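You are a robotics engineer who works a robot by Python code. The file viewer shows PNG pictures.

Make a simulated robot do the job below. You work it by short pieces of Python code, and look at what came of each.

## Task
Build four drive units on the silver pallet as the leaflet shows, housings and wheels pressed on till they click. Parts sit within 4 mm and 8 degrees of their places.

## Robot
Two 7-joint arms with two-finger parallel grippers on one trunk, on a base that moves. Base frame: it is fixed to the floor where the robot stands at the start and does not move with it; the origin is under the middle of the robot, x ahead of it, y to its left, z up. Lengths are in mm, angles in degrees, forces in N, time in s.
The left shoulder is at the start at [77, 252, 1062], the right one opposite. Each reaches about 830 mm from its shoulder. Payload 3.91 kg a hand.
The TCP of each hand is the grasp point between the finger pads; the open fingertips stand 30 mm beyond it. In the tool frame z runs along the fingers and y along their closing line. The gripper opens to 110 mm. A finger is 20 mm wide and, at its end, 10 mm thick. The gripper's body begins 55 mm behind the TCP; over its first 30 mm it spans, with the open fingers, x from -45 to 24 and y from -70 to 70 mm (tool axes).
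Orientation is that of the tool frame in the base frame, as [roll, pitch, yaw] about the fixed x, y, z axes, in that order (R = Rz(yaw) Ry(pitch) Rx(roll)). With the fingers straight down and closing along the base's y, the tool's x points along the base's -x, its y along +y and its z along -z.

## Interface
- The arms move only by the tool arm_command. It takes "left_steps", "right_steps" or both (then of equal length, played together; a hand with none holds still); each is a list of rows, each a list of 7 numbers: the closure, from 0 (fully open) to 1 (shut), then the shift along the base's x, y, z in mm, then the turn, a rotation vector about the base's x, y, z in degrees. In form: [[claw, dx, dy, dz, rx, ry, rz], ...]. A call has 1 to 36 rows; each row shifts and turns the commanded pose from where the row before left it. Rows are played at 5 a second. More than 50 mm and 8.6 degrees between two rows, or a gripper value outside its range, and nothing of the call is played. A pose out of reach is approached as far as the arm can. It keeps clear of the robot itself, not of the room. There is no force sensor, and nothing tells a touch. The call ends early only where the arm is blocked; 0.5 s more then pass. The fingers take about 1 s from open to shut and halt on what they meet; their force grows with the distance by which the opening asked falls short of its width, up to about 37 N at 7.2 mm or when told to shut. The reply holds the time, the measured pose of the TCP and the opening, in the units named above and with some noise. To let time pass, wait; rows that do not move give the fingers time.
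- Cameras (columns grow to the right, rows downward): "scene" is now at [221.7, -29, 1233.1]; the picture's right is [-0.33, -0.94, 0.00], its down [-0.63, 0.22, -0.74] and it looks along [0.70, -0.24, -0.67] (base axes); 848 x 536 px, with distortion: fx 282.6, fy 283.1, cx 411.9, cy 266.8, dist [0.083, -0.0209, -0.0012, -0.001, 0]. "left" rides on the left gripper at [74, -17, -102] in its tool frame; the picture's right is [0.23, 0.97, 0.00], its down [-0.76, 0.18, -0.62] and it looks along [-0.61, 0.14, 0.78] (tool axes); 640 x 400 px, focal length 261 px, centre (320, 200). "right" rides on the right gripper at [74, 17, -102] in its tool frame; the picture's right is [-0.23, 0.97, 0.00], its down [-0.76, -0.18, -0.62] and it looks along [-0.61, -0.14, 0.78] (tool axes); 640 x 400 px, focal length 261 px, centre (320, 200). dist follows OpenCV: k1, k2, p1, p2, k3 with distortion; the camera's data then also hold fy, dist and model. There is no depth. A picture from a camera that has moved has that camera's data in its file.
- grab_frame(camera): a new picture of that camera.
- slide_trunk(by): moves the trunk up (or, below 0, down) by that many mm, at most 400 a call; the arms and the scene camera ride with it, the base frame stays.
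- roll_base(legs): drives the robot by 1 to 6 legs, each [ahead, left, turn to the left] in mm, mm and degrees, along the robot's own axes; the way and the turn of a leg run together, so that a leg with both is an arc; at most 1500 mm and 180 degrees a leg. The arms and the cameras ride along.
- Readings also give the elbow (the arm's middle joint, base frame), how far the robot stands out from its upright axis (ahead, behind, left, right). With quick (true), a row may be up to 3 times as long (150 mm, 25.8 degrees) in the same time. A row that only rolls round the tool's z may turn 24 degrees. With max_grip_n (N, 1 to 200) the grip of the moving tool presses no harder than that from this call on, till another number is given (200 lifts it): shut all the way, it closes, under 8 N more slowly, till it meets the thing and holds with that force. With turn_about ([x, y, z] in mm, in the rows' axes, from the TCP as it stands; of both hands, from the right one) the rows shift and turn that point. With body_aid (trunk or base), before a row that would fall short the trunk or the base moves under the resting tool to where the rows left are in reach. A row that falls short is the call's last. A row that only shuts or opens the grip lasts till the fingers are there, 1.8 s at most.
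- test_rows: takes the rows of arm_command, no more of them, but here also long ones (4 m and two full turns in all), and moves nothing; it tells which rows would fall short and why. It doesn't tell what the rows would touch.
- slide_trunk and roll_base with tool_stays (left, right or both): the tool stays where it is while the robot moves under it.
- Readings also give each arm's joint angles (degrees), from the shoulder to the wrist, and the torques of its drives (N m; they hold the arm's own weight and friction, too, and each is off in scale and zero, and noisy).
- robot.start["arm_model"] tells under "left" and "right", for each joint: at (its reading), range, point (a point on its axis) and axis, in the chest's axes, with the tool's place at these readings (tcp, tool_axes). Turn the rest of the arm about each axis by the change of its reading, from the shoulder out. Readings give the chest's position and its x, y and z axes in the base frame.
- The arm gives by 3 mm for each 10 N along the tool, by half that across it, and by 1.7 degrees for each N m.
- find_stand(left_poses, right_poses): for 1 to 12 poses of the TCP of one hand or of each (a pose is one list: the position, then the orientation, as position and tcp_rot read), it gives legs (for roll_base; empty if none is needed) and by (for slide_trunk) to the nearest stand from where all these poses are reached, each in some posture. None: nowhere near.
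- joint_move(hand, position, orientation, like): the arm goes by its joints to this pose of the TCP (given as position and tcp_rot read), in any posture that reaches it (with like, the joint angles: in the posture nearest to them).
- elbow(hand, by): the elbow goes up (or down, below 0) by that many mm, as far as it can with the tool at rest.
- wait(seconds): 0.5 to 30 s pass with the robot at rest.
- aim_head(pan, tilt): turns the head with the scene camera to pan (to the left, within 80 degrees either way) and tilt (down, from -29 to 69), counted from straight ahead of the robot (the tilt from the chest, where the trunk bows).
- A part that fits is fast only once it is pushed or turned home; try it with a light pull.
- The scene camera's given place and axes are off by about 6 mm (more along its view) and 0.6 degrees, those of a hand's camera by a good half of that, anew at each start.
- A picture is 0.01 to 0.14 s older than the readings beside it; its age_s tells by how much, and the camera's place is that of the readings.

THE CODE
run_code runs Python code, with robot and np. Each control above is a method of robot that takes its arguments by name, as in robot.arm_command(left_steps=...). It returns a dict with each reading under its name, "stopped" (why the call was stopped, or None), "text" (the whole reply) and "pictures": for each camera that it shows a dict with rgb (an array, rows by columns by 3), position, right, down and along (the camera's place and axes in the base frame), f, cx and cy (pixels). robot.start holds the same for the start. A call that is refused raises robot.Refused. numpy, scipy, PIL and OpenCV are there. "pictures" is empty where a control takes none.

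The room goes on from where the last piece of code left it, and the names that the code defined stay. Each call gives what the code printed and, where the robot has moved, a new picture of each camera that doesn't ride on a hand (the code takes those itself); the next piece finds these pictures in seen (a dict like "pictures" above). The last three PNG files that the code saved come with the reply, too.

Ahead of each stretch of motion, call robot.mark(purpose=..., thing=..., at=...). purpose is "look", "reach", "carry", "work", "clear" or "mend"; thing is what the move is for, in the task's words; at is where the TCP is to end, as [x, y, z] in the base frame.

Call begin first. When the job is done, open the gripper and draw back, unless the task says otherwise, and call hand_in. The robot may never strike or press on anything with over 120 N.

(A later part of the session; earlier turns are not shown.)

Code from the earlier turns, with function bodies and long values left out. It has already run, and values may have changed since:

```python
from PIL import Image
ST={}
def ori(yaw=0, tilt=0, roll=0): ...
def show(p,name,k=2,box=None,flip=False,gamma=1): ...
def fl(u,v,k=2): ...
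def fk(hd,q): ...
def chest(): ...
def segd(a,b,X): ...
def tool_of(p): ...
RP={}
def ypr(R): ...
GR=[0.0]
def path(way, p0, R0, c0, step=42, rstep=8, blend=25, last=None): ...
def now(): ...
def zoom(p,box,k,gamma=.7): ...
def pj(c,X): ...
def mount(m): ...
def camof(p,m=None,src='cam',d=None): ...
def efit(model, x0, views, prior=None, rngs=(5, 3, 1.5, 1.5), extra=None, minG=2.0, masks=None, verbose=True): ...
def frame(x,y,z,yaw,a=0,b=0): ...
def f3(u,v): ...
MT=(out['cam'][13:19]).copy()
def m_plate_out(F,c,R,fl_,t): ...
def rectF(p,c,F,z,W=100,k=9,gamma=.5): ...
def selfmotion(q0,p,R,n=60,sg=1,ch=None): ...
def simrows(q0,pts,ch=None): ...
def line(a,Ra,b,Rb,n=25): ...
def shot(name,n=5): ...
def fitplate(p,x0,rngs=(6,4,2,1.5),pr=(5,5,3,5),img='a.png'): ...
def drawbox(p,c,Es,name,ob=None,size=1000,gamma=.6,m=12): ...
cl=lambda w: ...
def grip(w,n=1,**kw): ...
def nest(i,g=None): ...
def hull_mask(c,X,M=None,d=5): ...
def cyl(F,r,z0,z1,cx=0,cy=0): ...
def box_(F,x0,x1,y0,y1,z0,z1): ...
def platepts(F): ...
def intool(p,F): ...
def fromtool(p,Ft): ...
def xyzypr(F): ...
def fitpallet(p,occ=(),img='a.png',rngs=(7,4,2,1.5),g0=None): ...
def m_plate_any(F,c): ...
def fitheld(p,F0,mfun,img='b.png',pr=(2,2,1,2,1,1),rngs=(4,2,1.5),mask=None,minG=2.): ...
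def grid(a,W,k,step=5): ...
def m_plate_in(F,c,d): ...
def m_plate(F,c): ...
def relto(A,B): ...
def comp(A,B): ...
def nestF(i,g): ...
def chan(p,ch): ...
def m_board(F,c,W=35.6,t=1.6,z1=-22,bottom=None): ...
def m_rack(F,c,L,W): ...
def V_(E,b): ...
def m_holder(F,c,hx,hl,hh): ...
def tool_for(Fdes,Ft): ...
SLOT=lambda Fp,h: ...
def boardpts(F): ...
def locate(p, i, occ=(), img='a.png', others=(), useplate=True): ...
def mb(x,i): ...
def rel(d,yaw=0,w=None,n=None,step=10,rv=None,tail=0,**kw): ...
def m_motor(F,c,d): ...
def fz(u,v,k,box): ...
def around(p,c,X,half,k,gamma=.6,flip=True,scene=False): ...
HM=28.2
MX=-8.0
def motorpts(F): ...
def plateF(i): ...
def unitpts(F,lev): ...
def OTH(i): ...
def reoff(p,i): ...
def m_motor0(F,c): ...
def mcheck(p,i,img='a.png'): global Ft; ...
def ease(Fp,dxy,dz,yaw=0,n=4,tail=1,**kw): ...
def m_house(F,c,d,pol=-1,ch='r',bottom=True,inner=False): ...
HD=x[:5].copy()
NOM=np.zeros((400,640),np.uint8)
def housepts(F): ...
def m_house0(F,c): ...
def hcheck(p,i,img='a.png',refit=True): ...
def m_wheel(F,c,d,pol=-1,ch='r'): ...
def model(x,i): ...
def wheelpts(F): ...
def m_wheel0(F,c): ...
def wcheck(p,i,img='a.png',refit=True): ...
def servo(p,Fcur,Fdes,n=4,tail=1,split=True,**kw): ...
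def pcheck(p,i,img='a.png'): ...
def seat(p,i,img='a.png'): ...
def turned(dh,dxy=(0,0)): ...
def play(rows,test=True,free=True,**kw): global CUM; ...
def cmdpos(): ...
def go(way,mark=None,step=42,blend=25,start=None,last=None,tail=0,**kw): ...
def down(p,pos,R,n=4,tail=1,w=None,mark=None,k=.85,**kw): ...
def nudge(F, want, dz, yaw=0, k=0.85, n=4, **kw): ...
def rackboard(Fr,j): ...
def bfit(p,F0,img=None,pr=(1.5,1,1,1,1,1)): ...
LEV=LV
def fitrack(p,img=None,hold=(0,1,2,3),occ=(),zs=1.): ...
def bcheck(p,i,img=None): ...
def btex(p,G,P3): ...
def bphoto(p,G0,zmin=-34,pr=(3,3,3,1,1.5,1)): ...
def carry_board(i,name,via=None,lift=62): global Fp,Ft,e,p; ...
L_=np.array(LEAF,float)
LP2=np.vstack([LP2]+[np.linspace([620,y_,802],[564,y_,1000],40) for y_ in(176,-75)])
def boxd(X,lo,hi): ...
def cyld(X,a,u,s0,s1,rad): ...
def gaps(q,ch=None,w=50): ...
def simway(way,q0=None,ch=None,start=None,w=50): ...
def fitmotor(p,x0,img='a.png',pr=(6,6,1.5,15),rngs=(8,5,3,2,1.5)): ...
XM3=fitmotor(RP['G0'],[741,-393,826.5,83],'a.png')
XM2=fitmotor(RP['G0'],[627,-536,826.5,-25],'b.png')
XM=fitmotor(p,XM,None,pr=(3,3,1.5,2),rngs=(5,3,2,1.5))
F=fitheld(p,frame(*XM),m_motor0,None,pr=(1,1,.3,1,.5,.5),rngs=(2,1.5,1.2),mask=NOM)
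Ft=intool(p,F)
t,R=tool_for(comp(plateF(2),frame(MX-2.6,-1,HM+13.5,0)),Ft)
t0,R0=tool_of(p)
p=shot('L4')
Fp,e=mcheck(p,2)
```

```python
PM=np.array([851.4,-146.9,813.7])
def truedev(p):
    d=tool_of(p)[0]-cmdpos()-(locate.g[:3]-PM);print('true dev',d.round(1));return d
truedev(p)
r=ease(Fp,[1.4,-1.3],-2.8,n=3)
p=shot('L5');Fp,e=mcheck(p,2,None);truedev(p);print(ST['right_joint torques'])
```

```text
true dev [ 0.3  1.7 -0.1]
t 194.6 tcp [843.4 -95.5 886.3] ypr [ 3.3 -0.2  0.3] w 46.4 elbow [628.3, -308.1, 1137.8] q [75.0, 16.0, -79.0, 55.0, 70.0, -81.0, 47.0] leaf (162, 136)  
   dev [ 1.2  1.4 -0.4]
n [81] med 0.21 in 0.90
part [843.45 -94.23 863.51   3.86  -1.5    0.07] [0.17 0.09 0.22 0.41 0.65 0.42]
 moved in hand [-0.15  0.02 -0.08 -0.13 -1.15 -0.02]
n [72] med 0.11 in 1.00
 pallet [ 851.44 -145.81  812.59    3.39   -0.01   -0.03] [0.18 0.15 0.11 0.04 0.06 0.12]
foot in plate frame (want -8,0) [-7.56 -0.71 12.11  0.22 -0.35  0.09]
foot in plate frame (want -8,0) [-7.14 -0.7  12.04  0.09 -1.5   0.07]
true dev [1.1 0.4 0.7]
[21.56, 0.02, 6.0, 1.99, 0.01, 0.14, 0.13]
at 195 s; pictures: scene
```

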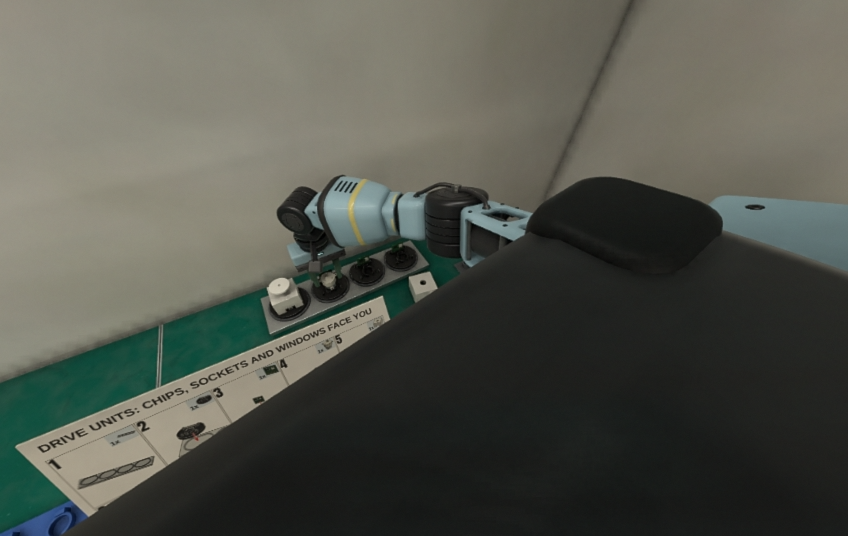

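```python
r=ease(Fp,[-.5,.7],-4.8,n=4,free=False)
p=shot('L6');Fp,e=mcheck(p,2,None);truedev(p);print(ST['right_joint torques'])
if e[2]<8.5:
    r=rel([0,0,1.3-e[2]],n=3,tail=1,free=False)
    p=shot('L7');Fp,e=mcheck(p,2,None);truedev(p);print(ST['right_joint torques'])
show(p,'b.png',6,(240,70,410,230),True,.55)
```

```text
t 195.7 tcp [843.1 -95.4 880.7] ypr [ 3.5 -0.2  0.2] w 46.4 elbow [626.9, -311.2, 1133.7] q [74.0, 15.0, -79.0, 54.0, 70.0, -80.0, 46.0] leaf (160, 134)  
   dev [2.  1.2 0.1]
n [83] med 0.19 in 0.89
part [843.73 -93.87 859.11   3.75  -1.27   0.15] [0.16 0.09 0.22 0.4  0.64 0.42]
 moved in hand [-0.1  -0.05 -0.14 -0.21 -0.94  0.03]
n [74] med 0.10 in 1.00
 pallet [ 851.85 -145.56  813.78    3.36   -0.07   -0.07] [0.16 0.14 0.1  0.04 0.05 0.12]
foot in plate frame (want -8,0) [-7.77 -0.52  6.57  0.23 -0.32  0.11]
foot in plate frame (want -8,0) [-7.4  -0.55  6.44  0.02 -1.27  0.15]
true dev [ 1.5 -0.2  0. ]
[21.53, -0.13, 6.2, 2.03, 0.0, 0.17, 0.13]
t 196.6 tcp [841.9 -96.1 876.3] ypr [ 3.4 -0.1  0.3] w 46.4 elbow [630.9, -305.7, 1132.3] q [74.0, 15.0, -79.0, 53.0, 69.0, -80.0, 46.0] leaf (158, 132)  
   dev [0.6 0.4 0.2]
n [80] med 0.21 in 0.93
part [842.36 -94.76 854.09   3.79  -1.28  -0.05] [0.17 0.1  0.22 0.43 0.68 0.42]
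 moved in hand [-0.09 -0.06 -0.17 -0.23 -0.92  0.04]
n [75] med 0.10 in 1.00
 pallet [ 851.04 -146.34  813.68    3.42    0.11   -0.06] [0.15 0.13 0.1  0.04 0.05 0.12]
foot in plate frame (want -8,0) [-8.26 -0.67  1.68  0.21 -0.36 -0.09]
foot in plate frame (want -8,0) [-7.9  -0.71  1.51 -0.02 -1.28 -0.05]
true dev [ 0.9 -0.2  0.2]
[19.55, -0.35, 5.68, 1.19, 0.04, 0.22, 0.04]
at 197 s; pictures: scene, b.png
```

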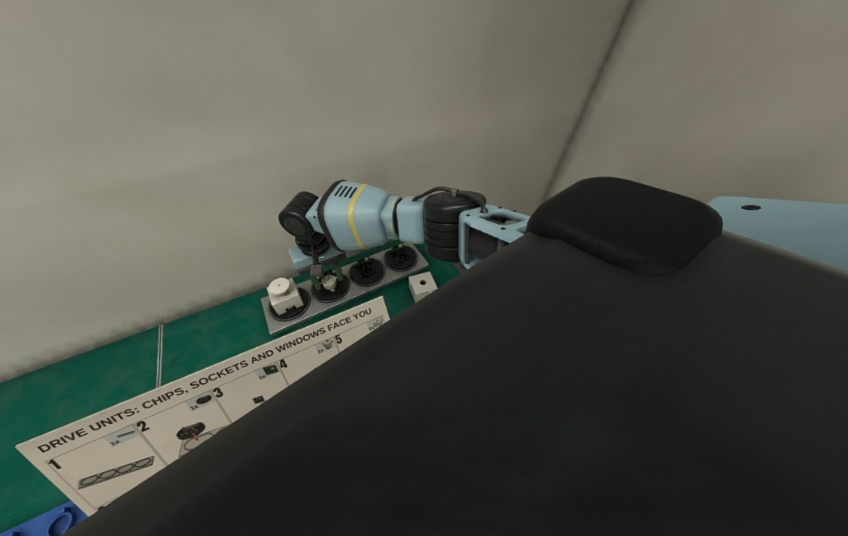

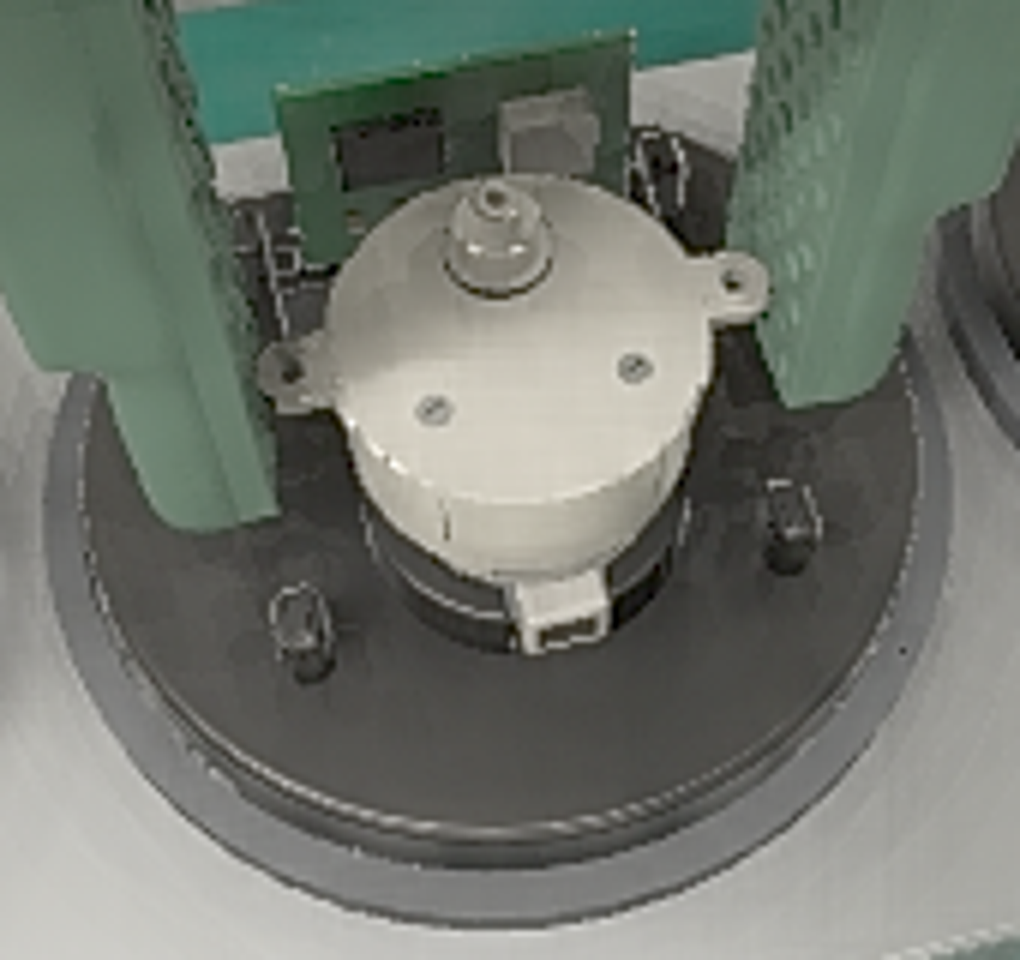

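```python
t0,R0=now();robot.mark(purpose='clear',thing='motor for unit 2',at=[float(t0[0]),float(t0[1]),912.])
r=play([[cl(58),0,0,.5,0,0,0]],test=False)
p=shot('L8');LEV[2]=2;show(p,'b.png',5,(240,70,410,230),True,.55)
r=go([([t0[0],t0[1],912],ori(3),cl(58)),([652,-490,902],ori(-20),cl(58)),([XM2[0],XM2[1],876],ori(XM2[3]),cl(58))],mark=('reach','motor for unit 3'),blend=18,last=.2,tail=1)
p=shot('M1');XM=fitmotor(p,XM2,'a.png',pr=(4,4,1.5,3),rngs=(6,4,3,2,1.5));print(xyzypr(intool(p,frame(*XM))))
```

```text
t 197.3 tcp [842.4 -96.2 875.1] ypr [ 3.4 -0.1  0.3] w 57.6 elbow [630.9, -305.7, 1132.3] q [74.0, 15.0, -79.0, 53.0, 69.0, -80.0, 46.0] leaf (157, 131)  
   dev [-0.2  1.4 -2.3]
t 200.7 tcp [ 630.9 -533.9  875.8] ypr [-22.   -0.2   0. ] w 57.6 elbow [402.1, -634.4, 1246.4] q [50.0, 92.0, -79.0, 107.0, 79.0, -55.0, 52.0] leaf (366, 369)  
   dev [ 2.6  0.7 -1. ]
n [84] med 0.21 in 0.81
motor [ 628.6  -534.87  826.27  -22.16] [0.22 0.16 0.46 0.4 ]
[   1.66   -3.49   48.77 -179.81    0.29 -179.99]
at 201 s; pictures: scene, b.png, a.png
```

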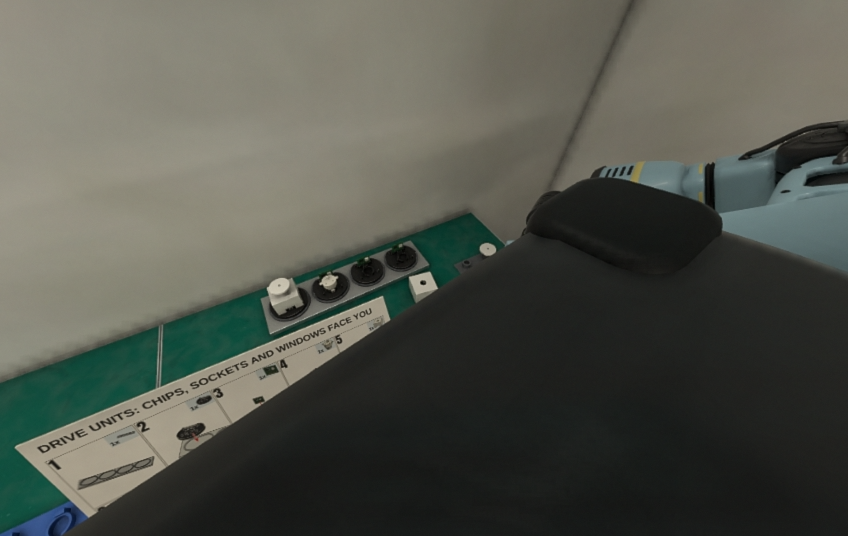

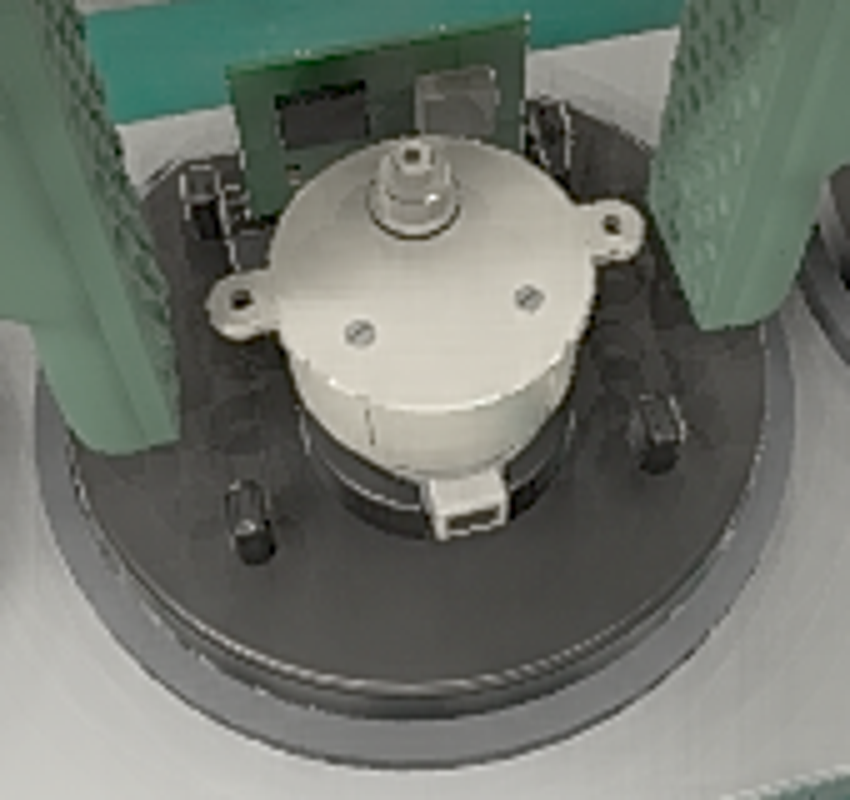

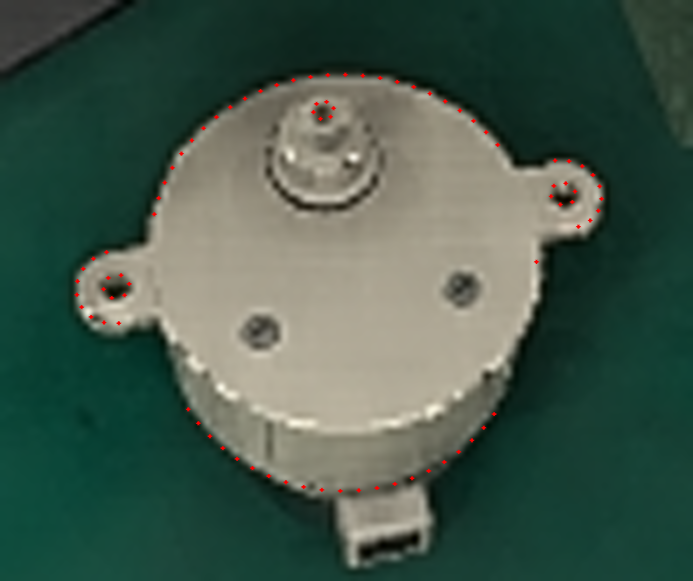

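```python
r=down(p,[XM[0],XM[1],XM[2]+21.3],ori(XM[3]),mark=('reach','motor for unit 3'),k=.8)
p=shot('M2');XM=fitmotor(p,XM,None,pr=(3,3,1.5,2),rngs=(5,3,2,1.5));y=xyzypr(intool(p,frame(*XM)));print(y)
```

```text
t 201.8 tcp [ 628.8 -536.1  847.5] ypr [-21.9   0.2  -0.1] w 57.6 elbow [410.7, -630.8, 1234.1] q [48.0, 89.0, -81.0, 104.0, 77.0, -51.0, 53.0] leaf (366, 372)  
   dev [ 1.5 -0.9 -1. ]
n [81] med 0.27 in 0.84
motor [ 628.78 -535.93  825.21  -22.24] [0.22 0.15 0.36 0.37]
[   1.17   -0.39   21.4  -179.61   -0.2  -179.83]
at 202 s; pictures: scene
```

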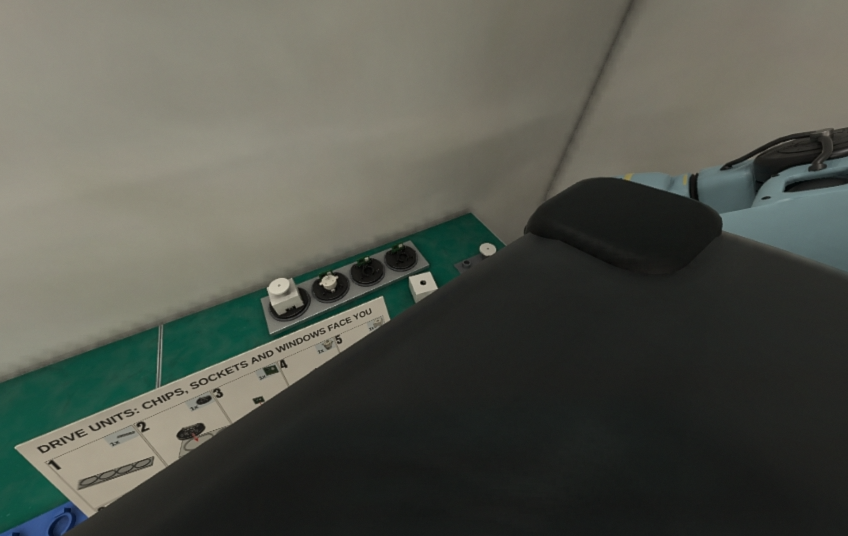

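```python
r=grip(36)
p=shot('M3');F=fitheld(p,frame(*XM),m_motor0,None,pr=(1,1,.3,1,.5,.5),rngs=(2,1.5,1.2),mask=NOM);Ft=intool(p,F);print(xyzypr(Ft))
t,R=tool_for(comp(plateF(3),frame(MX-2.0,-1.2,HM+13.5,0)),Ft);print(t,ypr(R))
t0,R0=tool_of(p)
r=go([(t0+[0,3,64],R0),([770,-310,917],ori(-3)),(t+[-9,-4,26],R),(t,R)],mark=('carry','motor for unit 3'),blend=18,last=.2,tail=1)
p=shot('M4');Fp,e=mcheck(p,3,None);truedev(p);show(p,'b.png',5,(230,60,420,240),True,.55)
```

```text
t 202.4 tcp [ 628.7 -536.1  847.6] ypr [-21.9   0.2  -0.1] w 46.7 elbow [410.7, -630.8, 1234.1] q [48.0, 89.0, -81.0, 104.0, 77.0, -51.0, 53.0] leaf (366, 372)  
   dev [ 1.5 -0.9 -0.8]
n [84] med 0.20 in 0.89
part [ 629.16 -536.1   825.29  -22.14   -0.33   -0.08] [0.14 0.11 0.22 0.42 0.42 0.42]
[   0.78   -0.43   21.43 -179.7     0.12 -179.92]
[ 849.02 -199.52  888.16] [ 3.61 -0.12 -0.08]
t 205.6 tcp [ 849.3 -201.8  890. ] ypr [ 3.6 -0.2 -0.2] w 46.7 elbow [620.2, -394.3, 1136.0] q [73.0, 31.0, -77.0, 66.0, 71.0, -82.0, 42.0] leaf (236, 196)  
   dev [-0.9  0.3  2. ]
n [82] med 0.21 in 0.91
part [ 847.13 -199.81  868.86    3.07   -0.81   -0.02] [0.16 0.09 0.22 0.41 0.63 0.42]
 moved in hand [-0.09  0.03  0.03 -0.21 -0.91  0.04]
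n [83] med 0.08 in 0.99
 pallet [ 850.95 -145.39  813.86    3.41   -0.06   -0.07] [0.18 0.15 0.09 0.04 0.05 0.12]
foot in plate frame (want -8,0) [-10.7   -1.57  16.07  -0.01   0.11  -0.06]
foot in plate frame (want -8,0) [-10.34  -1.52  16.1   -0.21  -0.81  -0.02]
true dev [-0.4 -1.2  1.8]
at 206 s; pictures: scene, b.png
```

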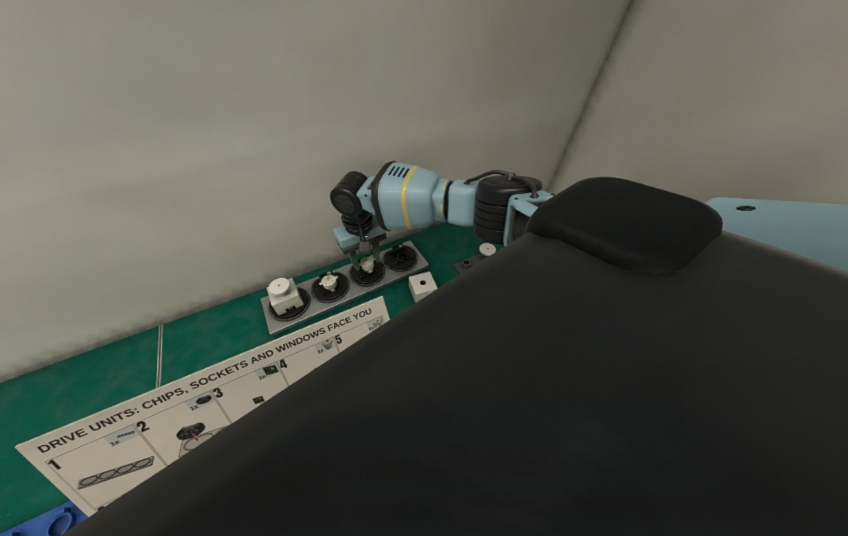

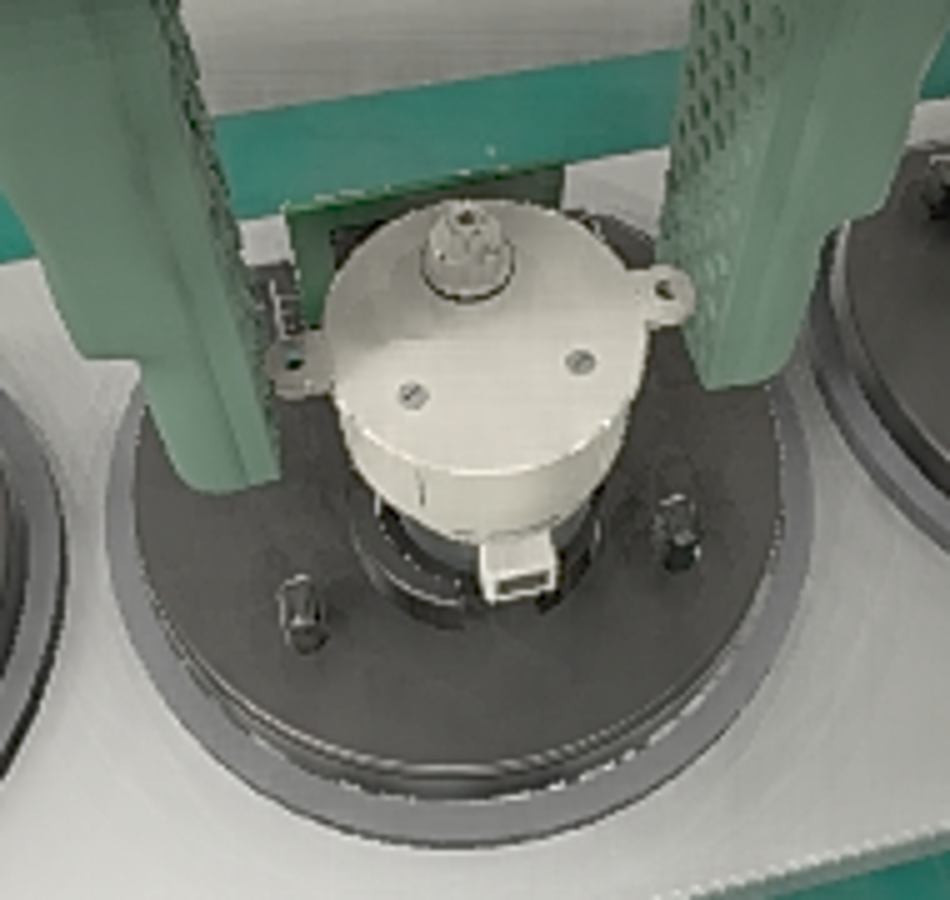

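```python
r=ease(Fp,[1.5,.9],-3.6,n=3)
p=shot('M5');Fp,e=mcheck(p,3,None);truedev(p);print(ST['right_joint torques'])
```

```text
t 206.5 tcp [ 850.4 -199.   886.3] ypr [ 3.6 -0.3 -0.2] w 46.7 elbow [621.2, -392.1, 1136.5] q [72.0, 30.0, -77.0, 64.0, 70.0, -81.0, 42.0] leaf (232, 194)  
   dev [ 0.8  0.9 -0. ]
n [81] med 0.23 in 0.89
part [ 850.22 -198.28  863.28    3.09   -0.81   -0.02] [0.16 0.1  0.22 0.41 0.63 0.42]
 moved in hand [-0.12 -0.    0.04 -0.13 -0.99  0.05]
n [73] med 0.07 in 0.99
 pallet [ 852.57 -146.01  812.78    3.36   -0.03   -0.08] [0.17 0.14 0.1  0.05 0.05 0.12]
foot in plate frame (want -8,0) [-9.07  0.51 11.56 -0.03  0.18 -0.07]
foot in plate frame (want -8,0) [-8.7   0.53 11.6  -0.16 -0.81 -0.02]
true dev [-0.3  0.   0.9]
[20.33, 1.92, 6.78, 1.89, 0.0, 0.16, 0.11]
at 207 s; pictures: scene
```

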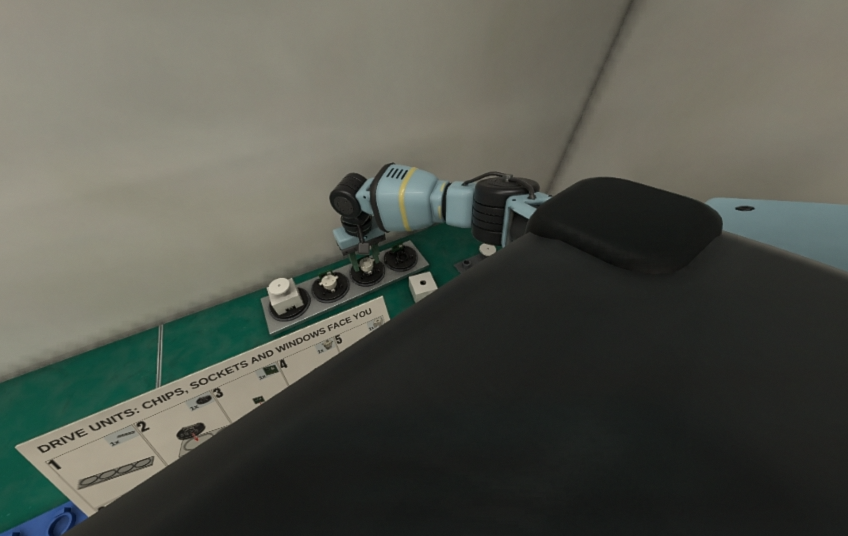

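```python
r=ease(Fp,[.7,-.7],-4.4,n=4,free=False)
p=shot('M6');Fp,e=mcheck(p,3,None);truedev(p);print(ST['right_joint torques'])
if e[2]<8.5:
    r=rel([0,0,1.3-e[2]],n=3,tail=1,free=False)
    p=shot('M7');Fp,e=mcheck(p,3,None);truedev(p);print(ST['right_joint torques'])
show(p,'b.png',6,(240,70,410,230),True,.55)
```

```text
t 207.6 tcp [ 850.9 -200.7  880.5] ypr [ 3.6 -0.3 -0.2] w 46.7 elbow [618.8, -393.9, 1132.8] q [72.0, 30.0, -77.0, 64.0, 70.0, -80.0, 41.0] leaf (230, 193)  
   dev [ 0.3  0.  -0.2]
n [83] med 0.23 in 0.89
part [ 850.53 -199.78  858.62    3.15   -0.47   -0.1 ] [0.16 0.1  0.22 0.41 0.65 0.42]
 moved in hand [-0.04  0.04 -0.   -0.06 -0.59 -0.  ]
n [76] med 0.07 in 1.00
 pallet [ 852.   -146.3   813.      3.37   -0.02   -0.06] [0.16 0.13 0.09 0.04 0.05 0.11]
foot in plate frame (want -8,0) [-8.33 -0.79  6.71 -0.05  0.12 -0.09]
foot in plate frame (want -8,0) [-8.07 -0.75  6.71 -0.1  -0.47 -0.1 ]
true dev [-0.3 -0.6  0.5]
[20.16, 1.41, 6.81, 1.63, 0.05, 0.12, 0.07]
t 208.6 tcp [ 850.6 -199.8  875.5] ypr [ 3.6 -0.2 -0.1] w 46.7 elbow [619.1, -390.6, 1135.4] q [73.0, 30.0, -79.0, 63.0, 72.0, -79.0, 41.0] leaf (230, 192)  
   dev [0.5 0.2 1. ]
n [83] med 0.18 in 0.89
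part [ 850.66 -199.64  854.5     3.17   -0.6    -0.12] [0.16 0.09 0.22 0.4  0.63 0.42]
 moved in hand [-0.07  0.04  0.01 -0.07 -0.74 -0.02]
n [82] med 0.08 in 1.00
 pallet [ 852.59 -146.6   814.31    3.41   -0.01   -0.1 ] [0.15 0.12 0.08 0.04 0.04 0.11]
foot in plate frame (want -8,0) [-8.77 -0.33  1.28 -0.06  0.14 -0.09]
foot in plate frame (want -8,0) [-8.48 -0.31  1.29 -0.13 -0.6  -0.12]
true dev [-0.7 -0.2  0.4]
[19.1, 1.26, 6.62, 1.16, 0.06, 0.16, 0.04]
at 209 s; pictures: scene, b.png
```

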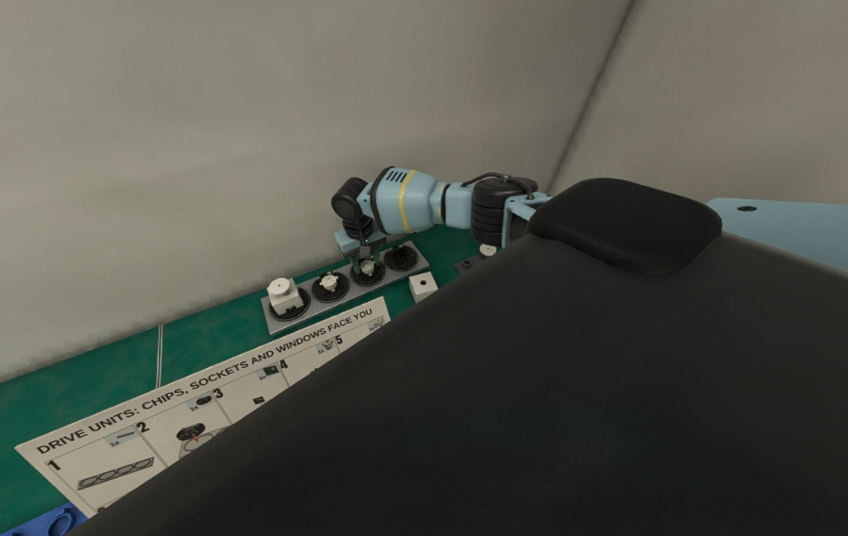

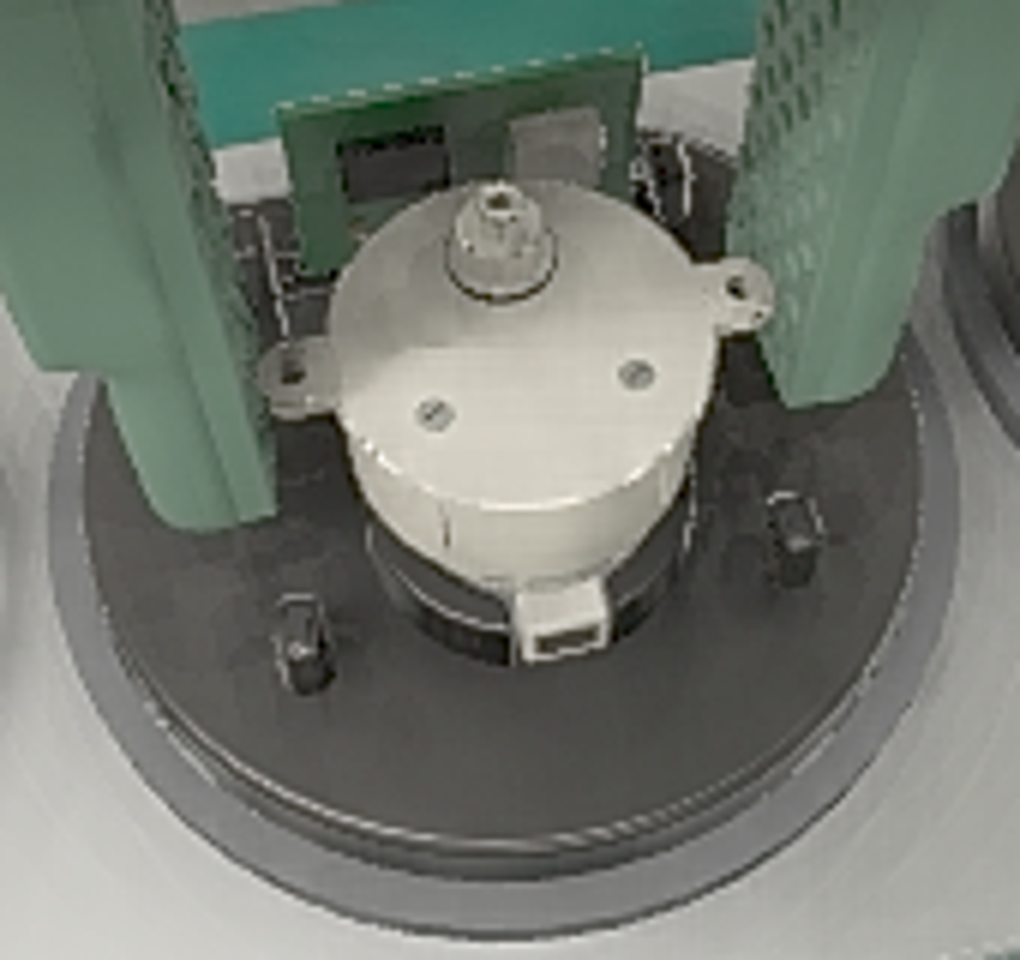

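```python
t0,R0=now();robot.mark(purpose='clear',thing='motor for unit 3',at=[float(t0[0]),float(t0[1]),912.])
r=play([[cl(58),0,0,.5,0,0,0]],test=False)
p=shot('M8');LEV[3]=2
a,B=mount(MT)
for nm,(u,v) in dict(railtopL=(80,182),railtopR=(1107,73),railbotL=(213,333),railbotR=(1020,217),blueL=(0,88),blueR=(1148,0)).items():
    uv=fl(u,v);d=B@np.array([(uv[0]-320)/261,(uv[1]-200)/261,1]);print(nm,[(a+d*(xx-a[0])/d[0]).round(1) for xx in(18,24)])
XM1=fitmotor(RP['H1'],[476,-242,826.5,5],'a.png',pr=(8,8,.7,15),rngs=(8,5,3,2,1.5))
def fithouse(ps,x0,img='b.png',pr=(6,6,1,8),rngs=(10,6,3,2,1.5)):
    def model(x,i):
        c=camof(ps[i]);return c,m_house(frame(*x),c,HD)
    x=efit(model,x0,ps,np.array(pr,float),rngs=rngs);print('housing',x.round(2),efit.sd.round(2))
    if img:c,Es=model(x,0);drawbox(ps[0],c,Es,img,efit.ob[0],size=800,gamma=1)
    return x
XH1=fithouse([RP['L1'],RP['K1'],RP['H1']],[565,-233,841.5,160])
XH2=fithouse([RP['G0'],RP['G4'],RP['H4'],RP['L1']],[739,-316,841.5,170],'c.png')
XH3=fithouse([RP['K1'],RP['K2']],[711,-107.5,841.5,189.3],None)
```

```text
t 209.2 tcp [ 850.5 -199.8  875.3] ypr [ 3.6 -0.2 -0.2] w 57.7 elbow [619.8, -389.5, 1133.3] q [73.0, 30.0, -79.0, 63.0, 72.0, -79.0, 41.0] leaf (230, 192)  
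   dev [0.3 0.2 0.5]
railtopL [array([ 18. ,  57. , -70.9]), array([ 24. ,  52.8, -73.6])]
railtopR [array([ 18. , -59. , -71.1]), array([ 24. , -51.3, -73.7])]
railbotL [array([ 18. ,  57. , -50.9]), array([ 24. ,  52.8, -55.7])]
railbotR [array([ 18. , -59.8, -50.5]), array([ 24. , -52. , -55.3])]
blueL [array([ 18. ,  56.8, -79.1]), array([ 24. ,  52.6, -81. ])]
blueR [array([ 18. , -58.3, -78.7]), array([ 24. , -50.6, -80.6])]
n [33] med 0.17 in 0.79
motor [ 474.13 -239.93  826.41   12.21] [0.36 0.79 0.68 0.97]
n [30, 21, 10] med 0.11 in 0.84
housing [ 567.67 -232.76  841.95  162.39] [0.08 0.15 0.17 0.19]
n [89, 17, 8, 50] med 0.22 in 0.73
housing [ 738.27 -313.55  842.06  171.95] [0.06 0.06 0.13 0.18]
n [60, 45] med 0.24 in 0.66
housing [ 712.48 -109.79  840.81  189.36] [0.29 0.32 0.4  0.25]
at 209 s; pictures: scene, a.png, b.png, c.png
```

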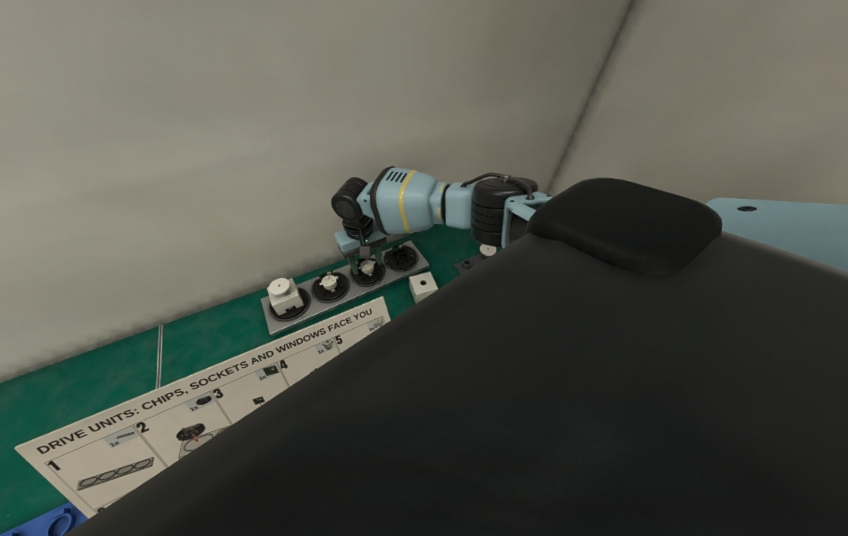

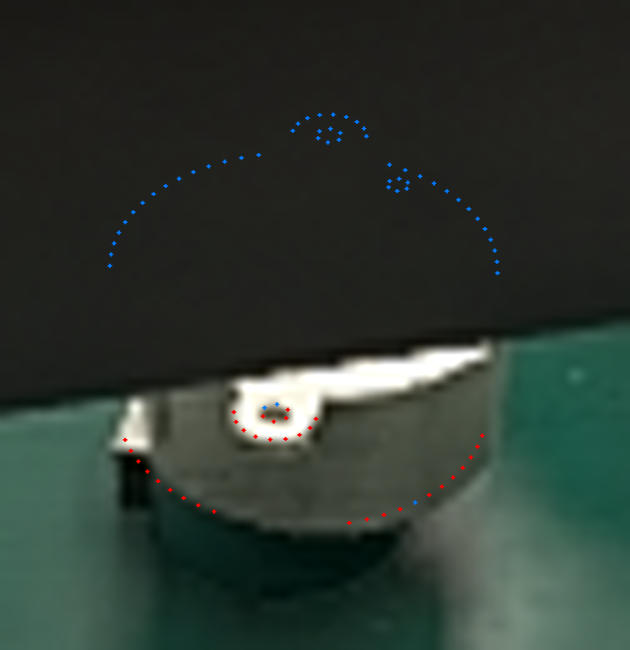

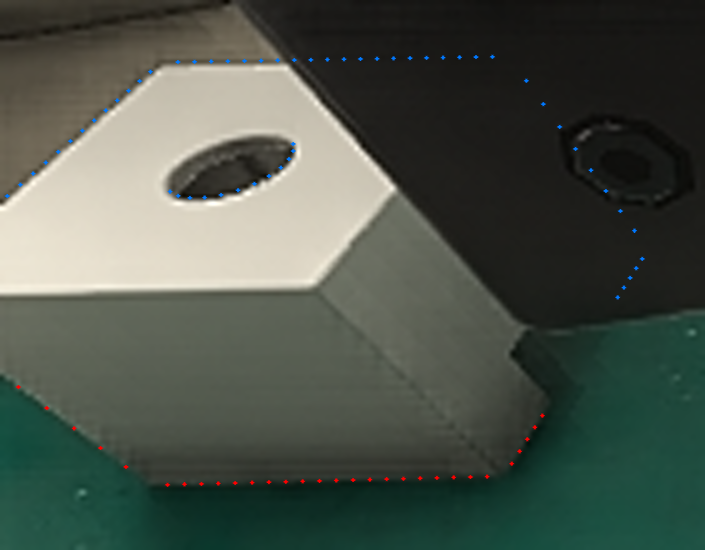

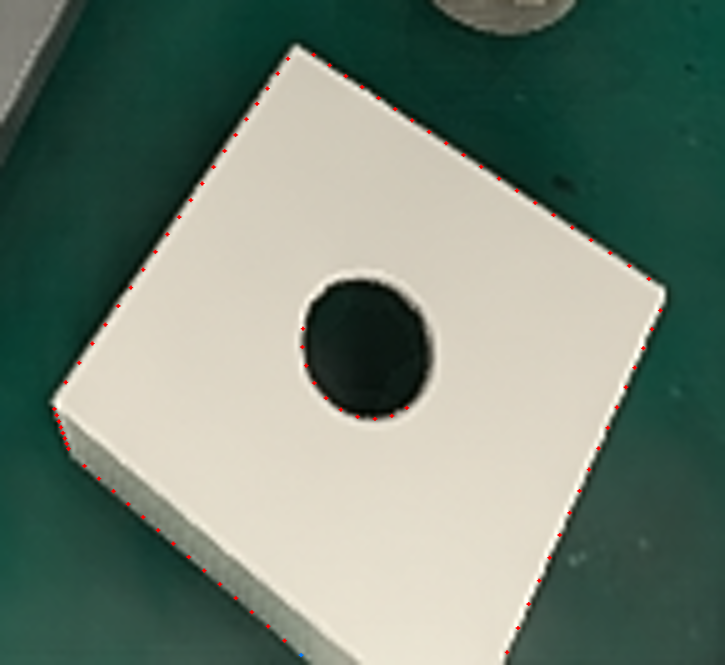

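```python
def gaps(q,ch=None,w=50):
    cp,cR=ch or chest();t,Rr,P,A=fk('right',q);P=cp+P@cR.T;A=A@cR.T;t=cp+cR@t;Rr=cR@Rr;X=(LP2-t)@Rr
    u=(P[3]-P[5])/np.linalg.norm(P[3]-P[5]);u5=(P[4]-P[5])/np.linalg.norm(P[4]-P[5])
    return {k:round(float(v)) for k,v in dict(fing=boxd(X,np.array([-12,-w/2-17,-55]),np.array([12,w/2+17,32])),body=boxd(X,np.array([-45,-60,-110]),np.array([24,60,-55])),cam=boxd(X,np.array([30,2,-140]),np.array([95,32,-88])),
      neck=cyld(X,np.zeros(3),np.array([0,0,1.]),-165,-105,36),wrist=cyld(LP2,P[5],A[5],-47,47,31),fore=min(cyld(LP2,P[5],u5,45,175,63),cyld(LP2,P[5],u,175,270,48)),elb=cyld(LP2,P[3],A[3],-60,60,55),upper=segd(P[1],P[3],LP2)-62).items()}
WIN=[([850,-200,912],ori(4),cl(58)),([700,-310,915],ori(90),cl(58)),([560,-330,895],ori(165,5),cl(58)),([500,-285,880],ori(190,7),cl(58)),([475,-242,875],ori(190,7),cl(58))]
WOUT=[([474,-240,848],ori(190)),([475,-243,866],ori(190,4)),([500,-305,882],ori(188,7)),([565,-340,908],ori(185,3)),([760,-325,917],ori(183)),([852,-305,888],ori(183.4))]
q=simway(WIN+WOUT,w=58)
rows=path(WIN,cmdpos(),now()[1],GR[0],blend=18,last=.2);print(len(rows),robot.test_rows(right_steps=rows)['text'])
```

```text
[ 850. -200.  912.] q [ 75  32 -78  68  73 -83  43] err 0 marg 32 elb [ 621. -402. 1150.] {}
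[ 700. -310.  915.] q [ 72  63 -86 111  72 -77 -29] err 0 marg 32 elb [ 532. -556. 1184.] {}
[ 560. -330.  895.] q [ 68  76 -95 133  65 -71 -93] err 0 marg 11 elb [ 473. -601. 1201.] {}
[ 500. -285.  880.] q [  65   67 -101  139   56  -76 -101] err 0 marg 5 elb [ 504. -573. 1167.] {'fing': 69, 'body': 53}
[ 475. -242.  875.] q [  62   57 -101  141   53  -81  -91] err 0 marg 3 elb [ 531. -536. 1135.] {'fing': 27, 'body': 21, 'cam': 61, 'neck': 53, 'wrist': 53}
[ 474. -240.  848.] q [  58   56 -104  140   39  -79  -87] err 0 marg 3 elb [ 524. -534. 1118.] {'fing': 25, 'body': 16, 'cam': 60, 'neck': 53, 'wrist': 53}
[ 475. -243.  866.] q [  61   57 -103  141   47  -80  -89] err 0 marg 3 elb [ 527. -538. 1130.] {'fing': 25, 'body': 16, 'cam': 60, 'neck': 53, 'wrist': 58}
[ 500. -305.  882.] q [  65   71 -101  140   57  -74 -103] err 0 marg 3 elb [ 487. -588. 1180.] {'fing': 28, 'body': 20, 'cam': 62, 'neck': 55, 'wrist': 58}
[ 565. -340.  908.] q [  71   78  -97  135   65  -72 -113] err 0 marg 4 elb [ 467. -605. 1210.] {}
[ 760. -325.  917.] q [  79   59  -91   98   78  -75 -131] err 0 marg 9 elb [ 554. -538. 1194.] {}
[ 852. -305.  888.] q [  79   43  -90   69   81  -73 -145] err 0 marg 27 elb [ 603. -462. 1171.] {}
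27 every row is in reach
at 209 s; pictures: scene
```

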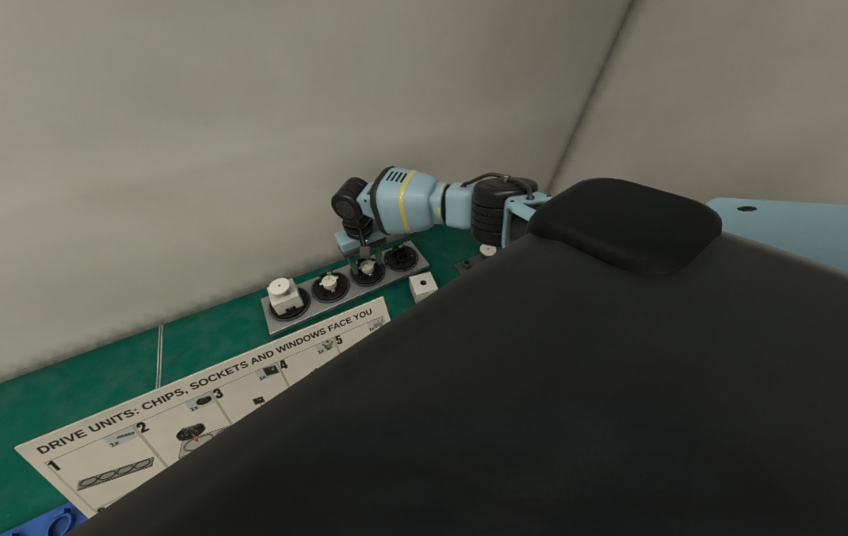

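```python
WIN[-1]=([476,-245,876],ori(190,7),cl(58))
r=go(WIN,mark=('reach','motor for unit 4'),blend=18,last=.15,tail=1)
p=shot('N1');XM=fitmotor(p,XM1,'a.png',pr=(5,5,1.5,8),rngs=(8,6,4,3,2,1.5));print(xyzypr(intool(p,frame(*XM))),gaps(ST['right_joint angles'],w=58));show(p,'b.png',2,flip=True,gamma=.8)
```

```text
t 215.0 tcp [ 475.4 -245.5  874.8] ypr [-170.3    7.     0. ] w 57.7 elbow [527.0, -543.3, 1136.4] q [62.0, 58.0, -101.0, 141.0, 53.0, -80.0, -91.0] leaf (335, 112)  
   dev [-0.4  0.1 -0.7]
n [84] med 0.14 in 0.93
motor [ 472.58 -242.12  826.06    6.58] [0.25 0.08 0.38 0.39]
[   3.41   -3.25   49.      3.22    6.89 -179.54] {'fing': 31, 'body': 23, 'cam': 64, 'neck': 56, 'wrist': 56, 'fore': 110, 'elb': 322, 'upper': 273}
at 215 s; pictures: scene, a.png, b.png
```

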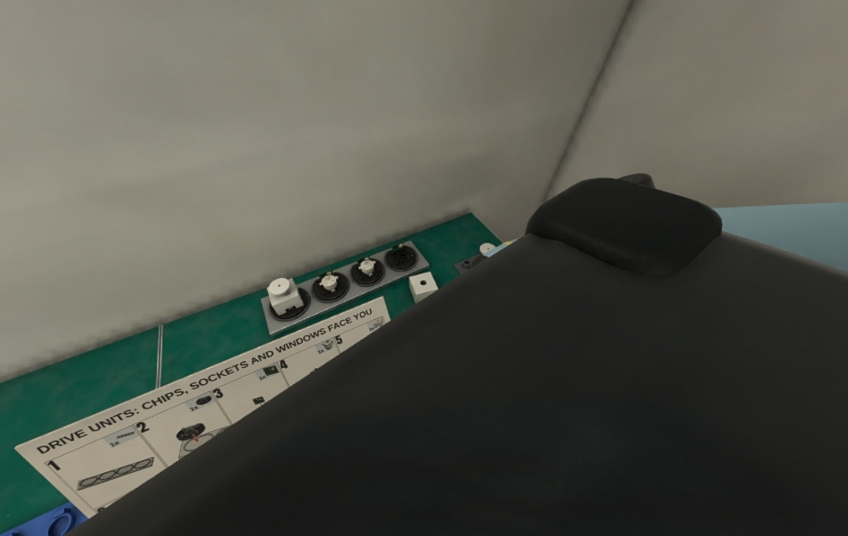

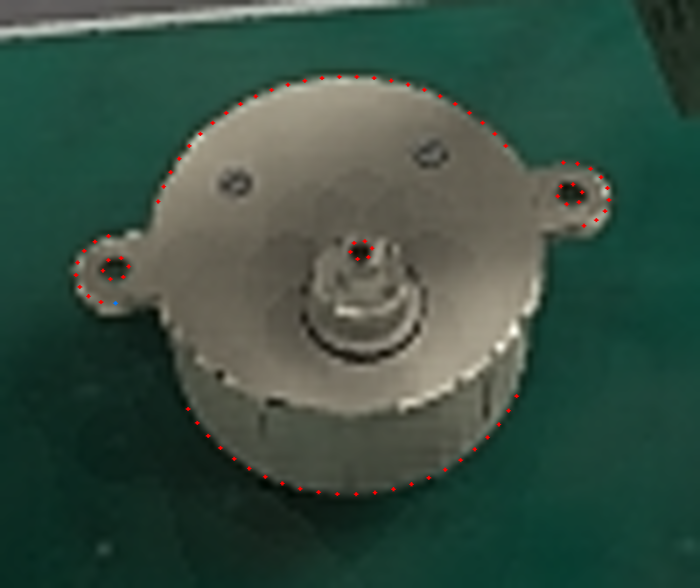

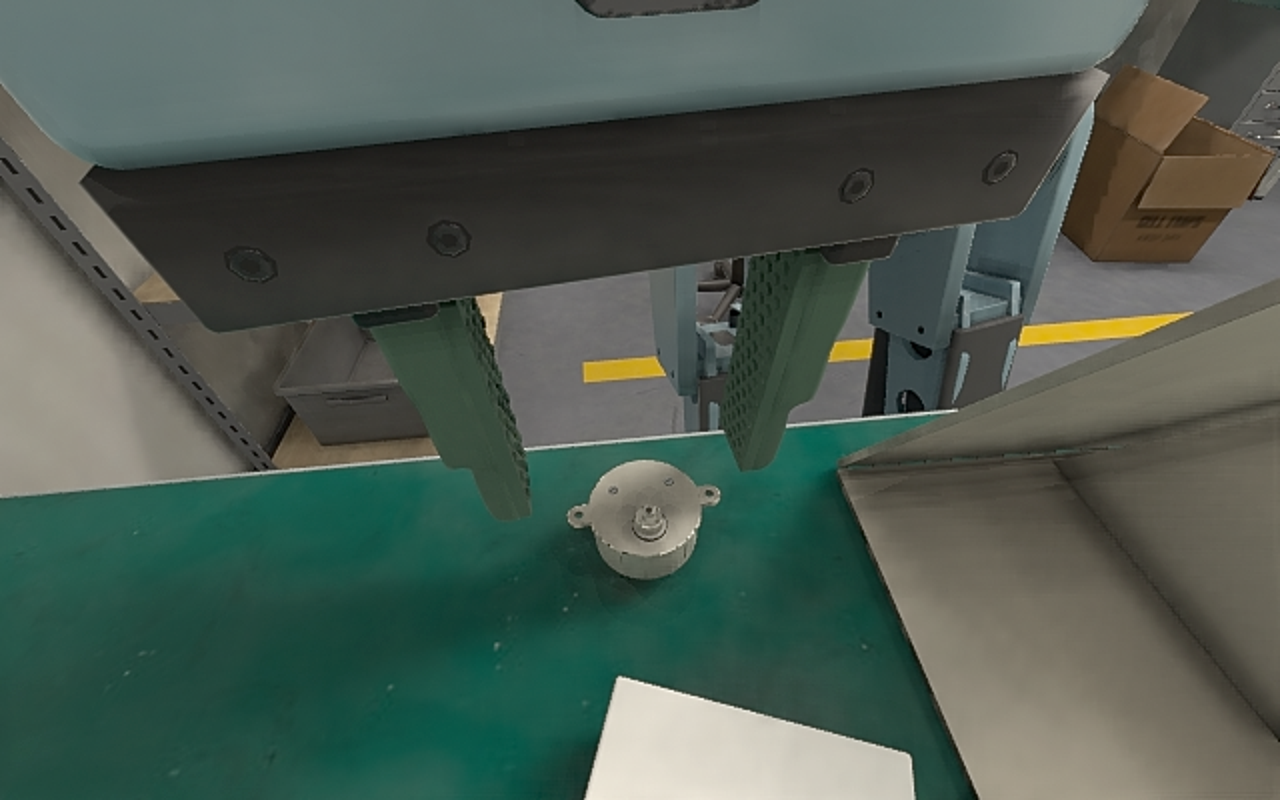

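```python
c=camof(p)
for s_ in(0,.1,.2,.3,.4):
    X=L_[1]*(1-s_)+L_[2]*s_;uv=pj(c,X[None])[0];print(X,'->',((640-.5-uv[0])*2).round(),((400-.5-uv[1])*2).round())
t0,R0=tool_of(p);t=np.array([XM[0],XM[1],XM[2]+21.4]);d=t-t0+.7*(t0-cmdpos());rv=(ori(XM[3]+180)*R0.inv()).as_rotvec(degrees=True)
rows=[[GR[0],d[0]*a,d[1]*a,d[2]*b,*(rv*g)] for a,b,g in zip([.6,.4,0,0,0,0],[.15,.27,.27,.2,.11,0],[.2,.35,.35,.1,0,0])]
robot.mark(purpose='reach',thing='motor for unit 4',at=t.tolist())
r=play([[float(v) for v in r_] for r_ in rows])
p=shot('N2');XM=fitmotor(p,XM,None,pr=(3,3,1.5,2),rngs=(5,3,2,1.5));y=xyzypr(intool(p,frame(*XM)));print(y)
```

```text
[ 444. -168.  802.] -> 834.0 464.0
[ 459.1 -167.9  828.4] -> 868.0 450.0
[ 474.2 -167.8  854.8] -> 917.0 430.0
[ 489.3 -167.7  881.2] -> 991.0 400.0
[ 504.4 -167.6  907.6] -> 1116.0 349.0
t 216.3 tcp [ 471.6 -243.2  846.7] ypr [-173.3   -0.    -0.1] w 57.7 elbow [515.5, -538.7, 1117.5] q [57.0, 57.0, -104.0, 140.0, 38.0, -79.0, -84.0] leaf (334, 119)  
   dev [ 1.3  0.1 -1.2]
n [78] med 0.20 in 0.87
motor [ 473.96 -241.19  824.75    7.03] [0.21 0.09 0.35 0.43]
[ -0.09  -0.74  21.55  -0.21   0.05 179.9 ]
at 216 s; pictures: scene
```

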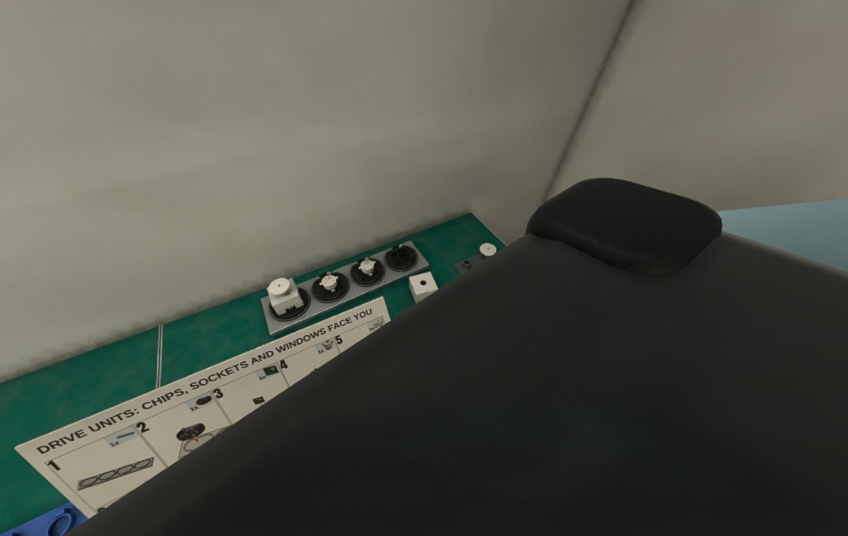

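```python
r=grip(36)
p=shot('N3');F=fitheld(p,frame(*XM),m_motor0,None,pr=(1,1,.3,1,.5,.5),rngs=(2,1.5,1.2),mask=NOM);Ft=intool(p,F);print(xyzypr(Ft))
t,R=tool_for(comp(plateF(4),frame(MX-2.0,-.5,HM+13.0,0)),Ft);print(t,ypr(R))
t0,R0=tool_of(p)
r=go([(t0+[1,-1,20],ori(187,4)),([498,-305,884],ori(186,7)),([565,-340,910],ori(185,3)),([760,-325,917],R),(t+[-9,-2,26],R),(t,R)],mark=('carry','motor for unit 4'),blend=12,last=.2,tail=1)
p=shot('N4');Fp,e=mcheck(p,4,None);truedev(p);show(p,'b.png',2,None,True,.7)
```

```text
t 216.9 tcp [ 471.6 -243.2  846.8] ypr [-173.3   -0.    -0.1] w 46.5 elbow [515.5, -538.7, 1117.5] q [57.0, 57.0, -104.0, 140.0, 38.0, -79.0, -84.0] leaf (334, 120)  
   dev [ 1.4  0.2 -1.1]
n [81] med 0.15 in 0.88
part [ 473.91 -241.43  824.9     6.91    0.23   -0.04] [0.15 0.08 0.22 0.39 0.38 0.36]
[ -0.2   -0.39  21.49  -0.07  -0.19 179.85]
[ 854.04 -305.12  887.72] [-176.47   -0.19   -0.15]
t 219.9 tcp [ 852.4 -308.1  889.6] ypr [-176.6   -0.     0. ] w 46.5 elbow [603.0, -464.8, 1169.8] q [78.0, 43.0, -88.0, 68.0, 81.0, -74.0, -146.0] leaf (292, 261)  
   dev [ 0.7 -1.7  1.5]
n [81] med 0.17 in 0.85
part [ 854.75 -306.48  868.02    3.18    0.73   -0.36] [0.15 0.08 0.22 0.39 0.45 0.35]
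 moved in hand [ 0.17 -0.    0.07 -0.33  0.62 -0.06]
n [90] med 0.13 in 1.00
 pallet [ 850.74 -146.55  814.24    3.33    0.03    0.15] [0.28 0.16 0.22 0.07 0.1  0.12]
foot in plate frame (want -8,0) [-8.61 -1.95 14.81 -0.    0.1  -0.3 ]
foot in plate frame (want -8,0) [-8.75 -1.98 14.88 -0.34  0.73 -0.36]
true dev [ 1.4 -2.1  1. ]
at 220 s; pictures: scene, b.png
```

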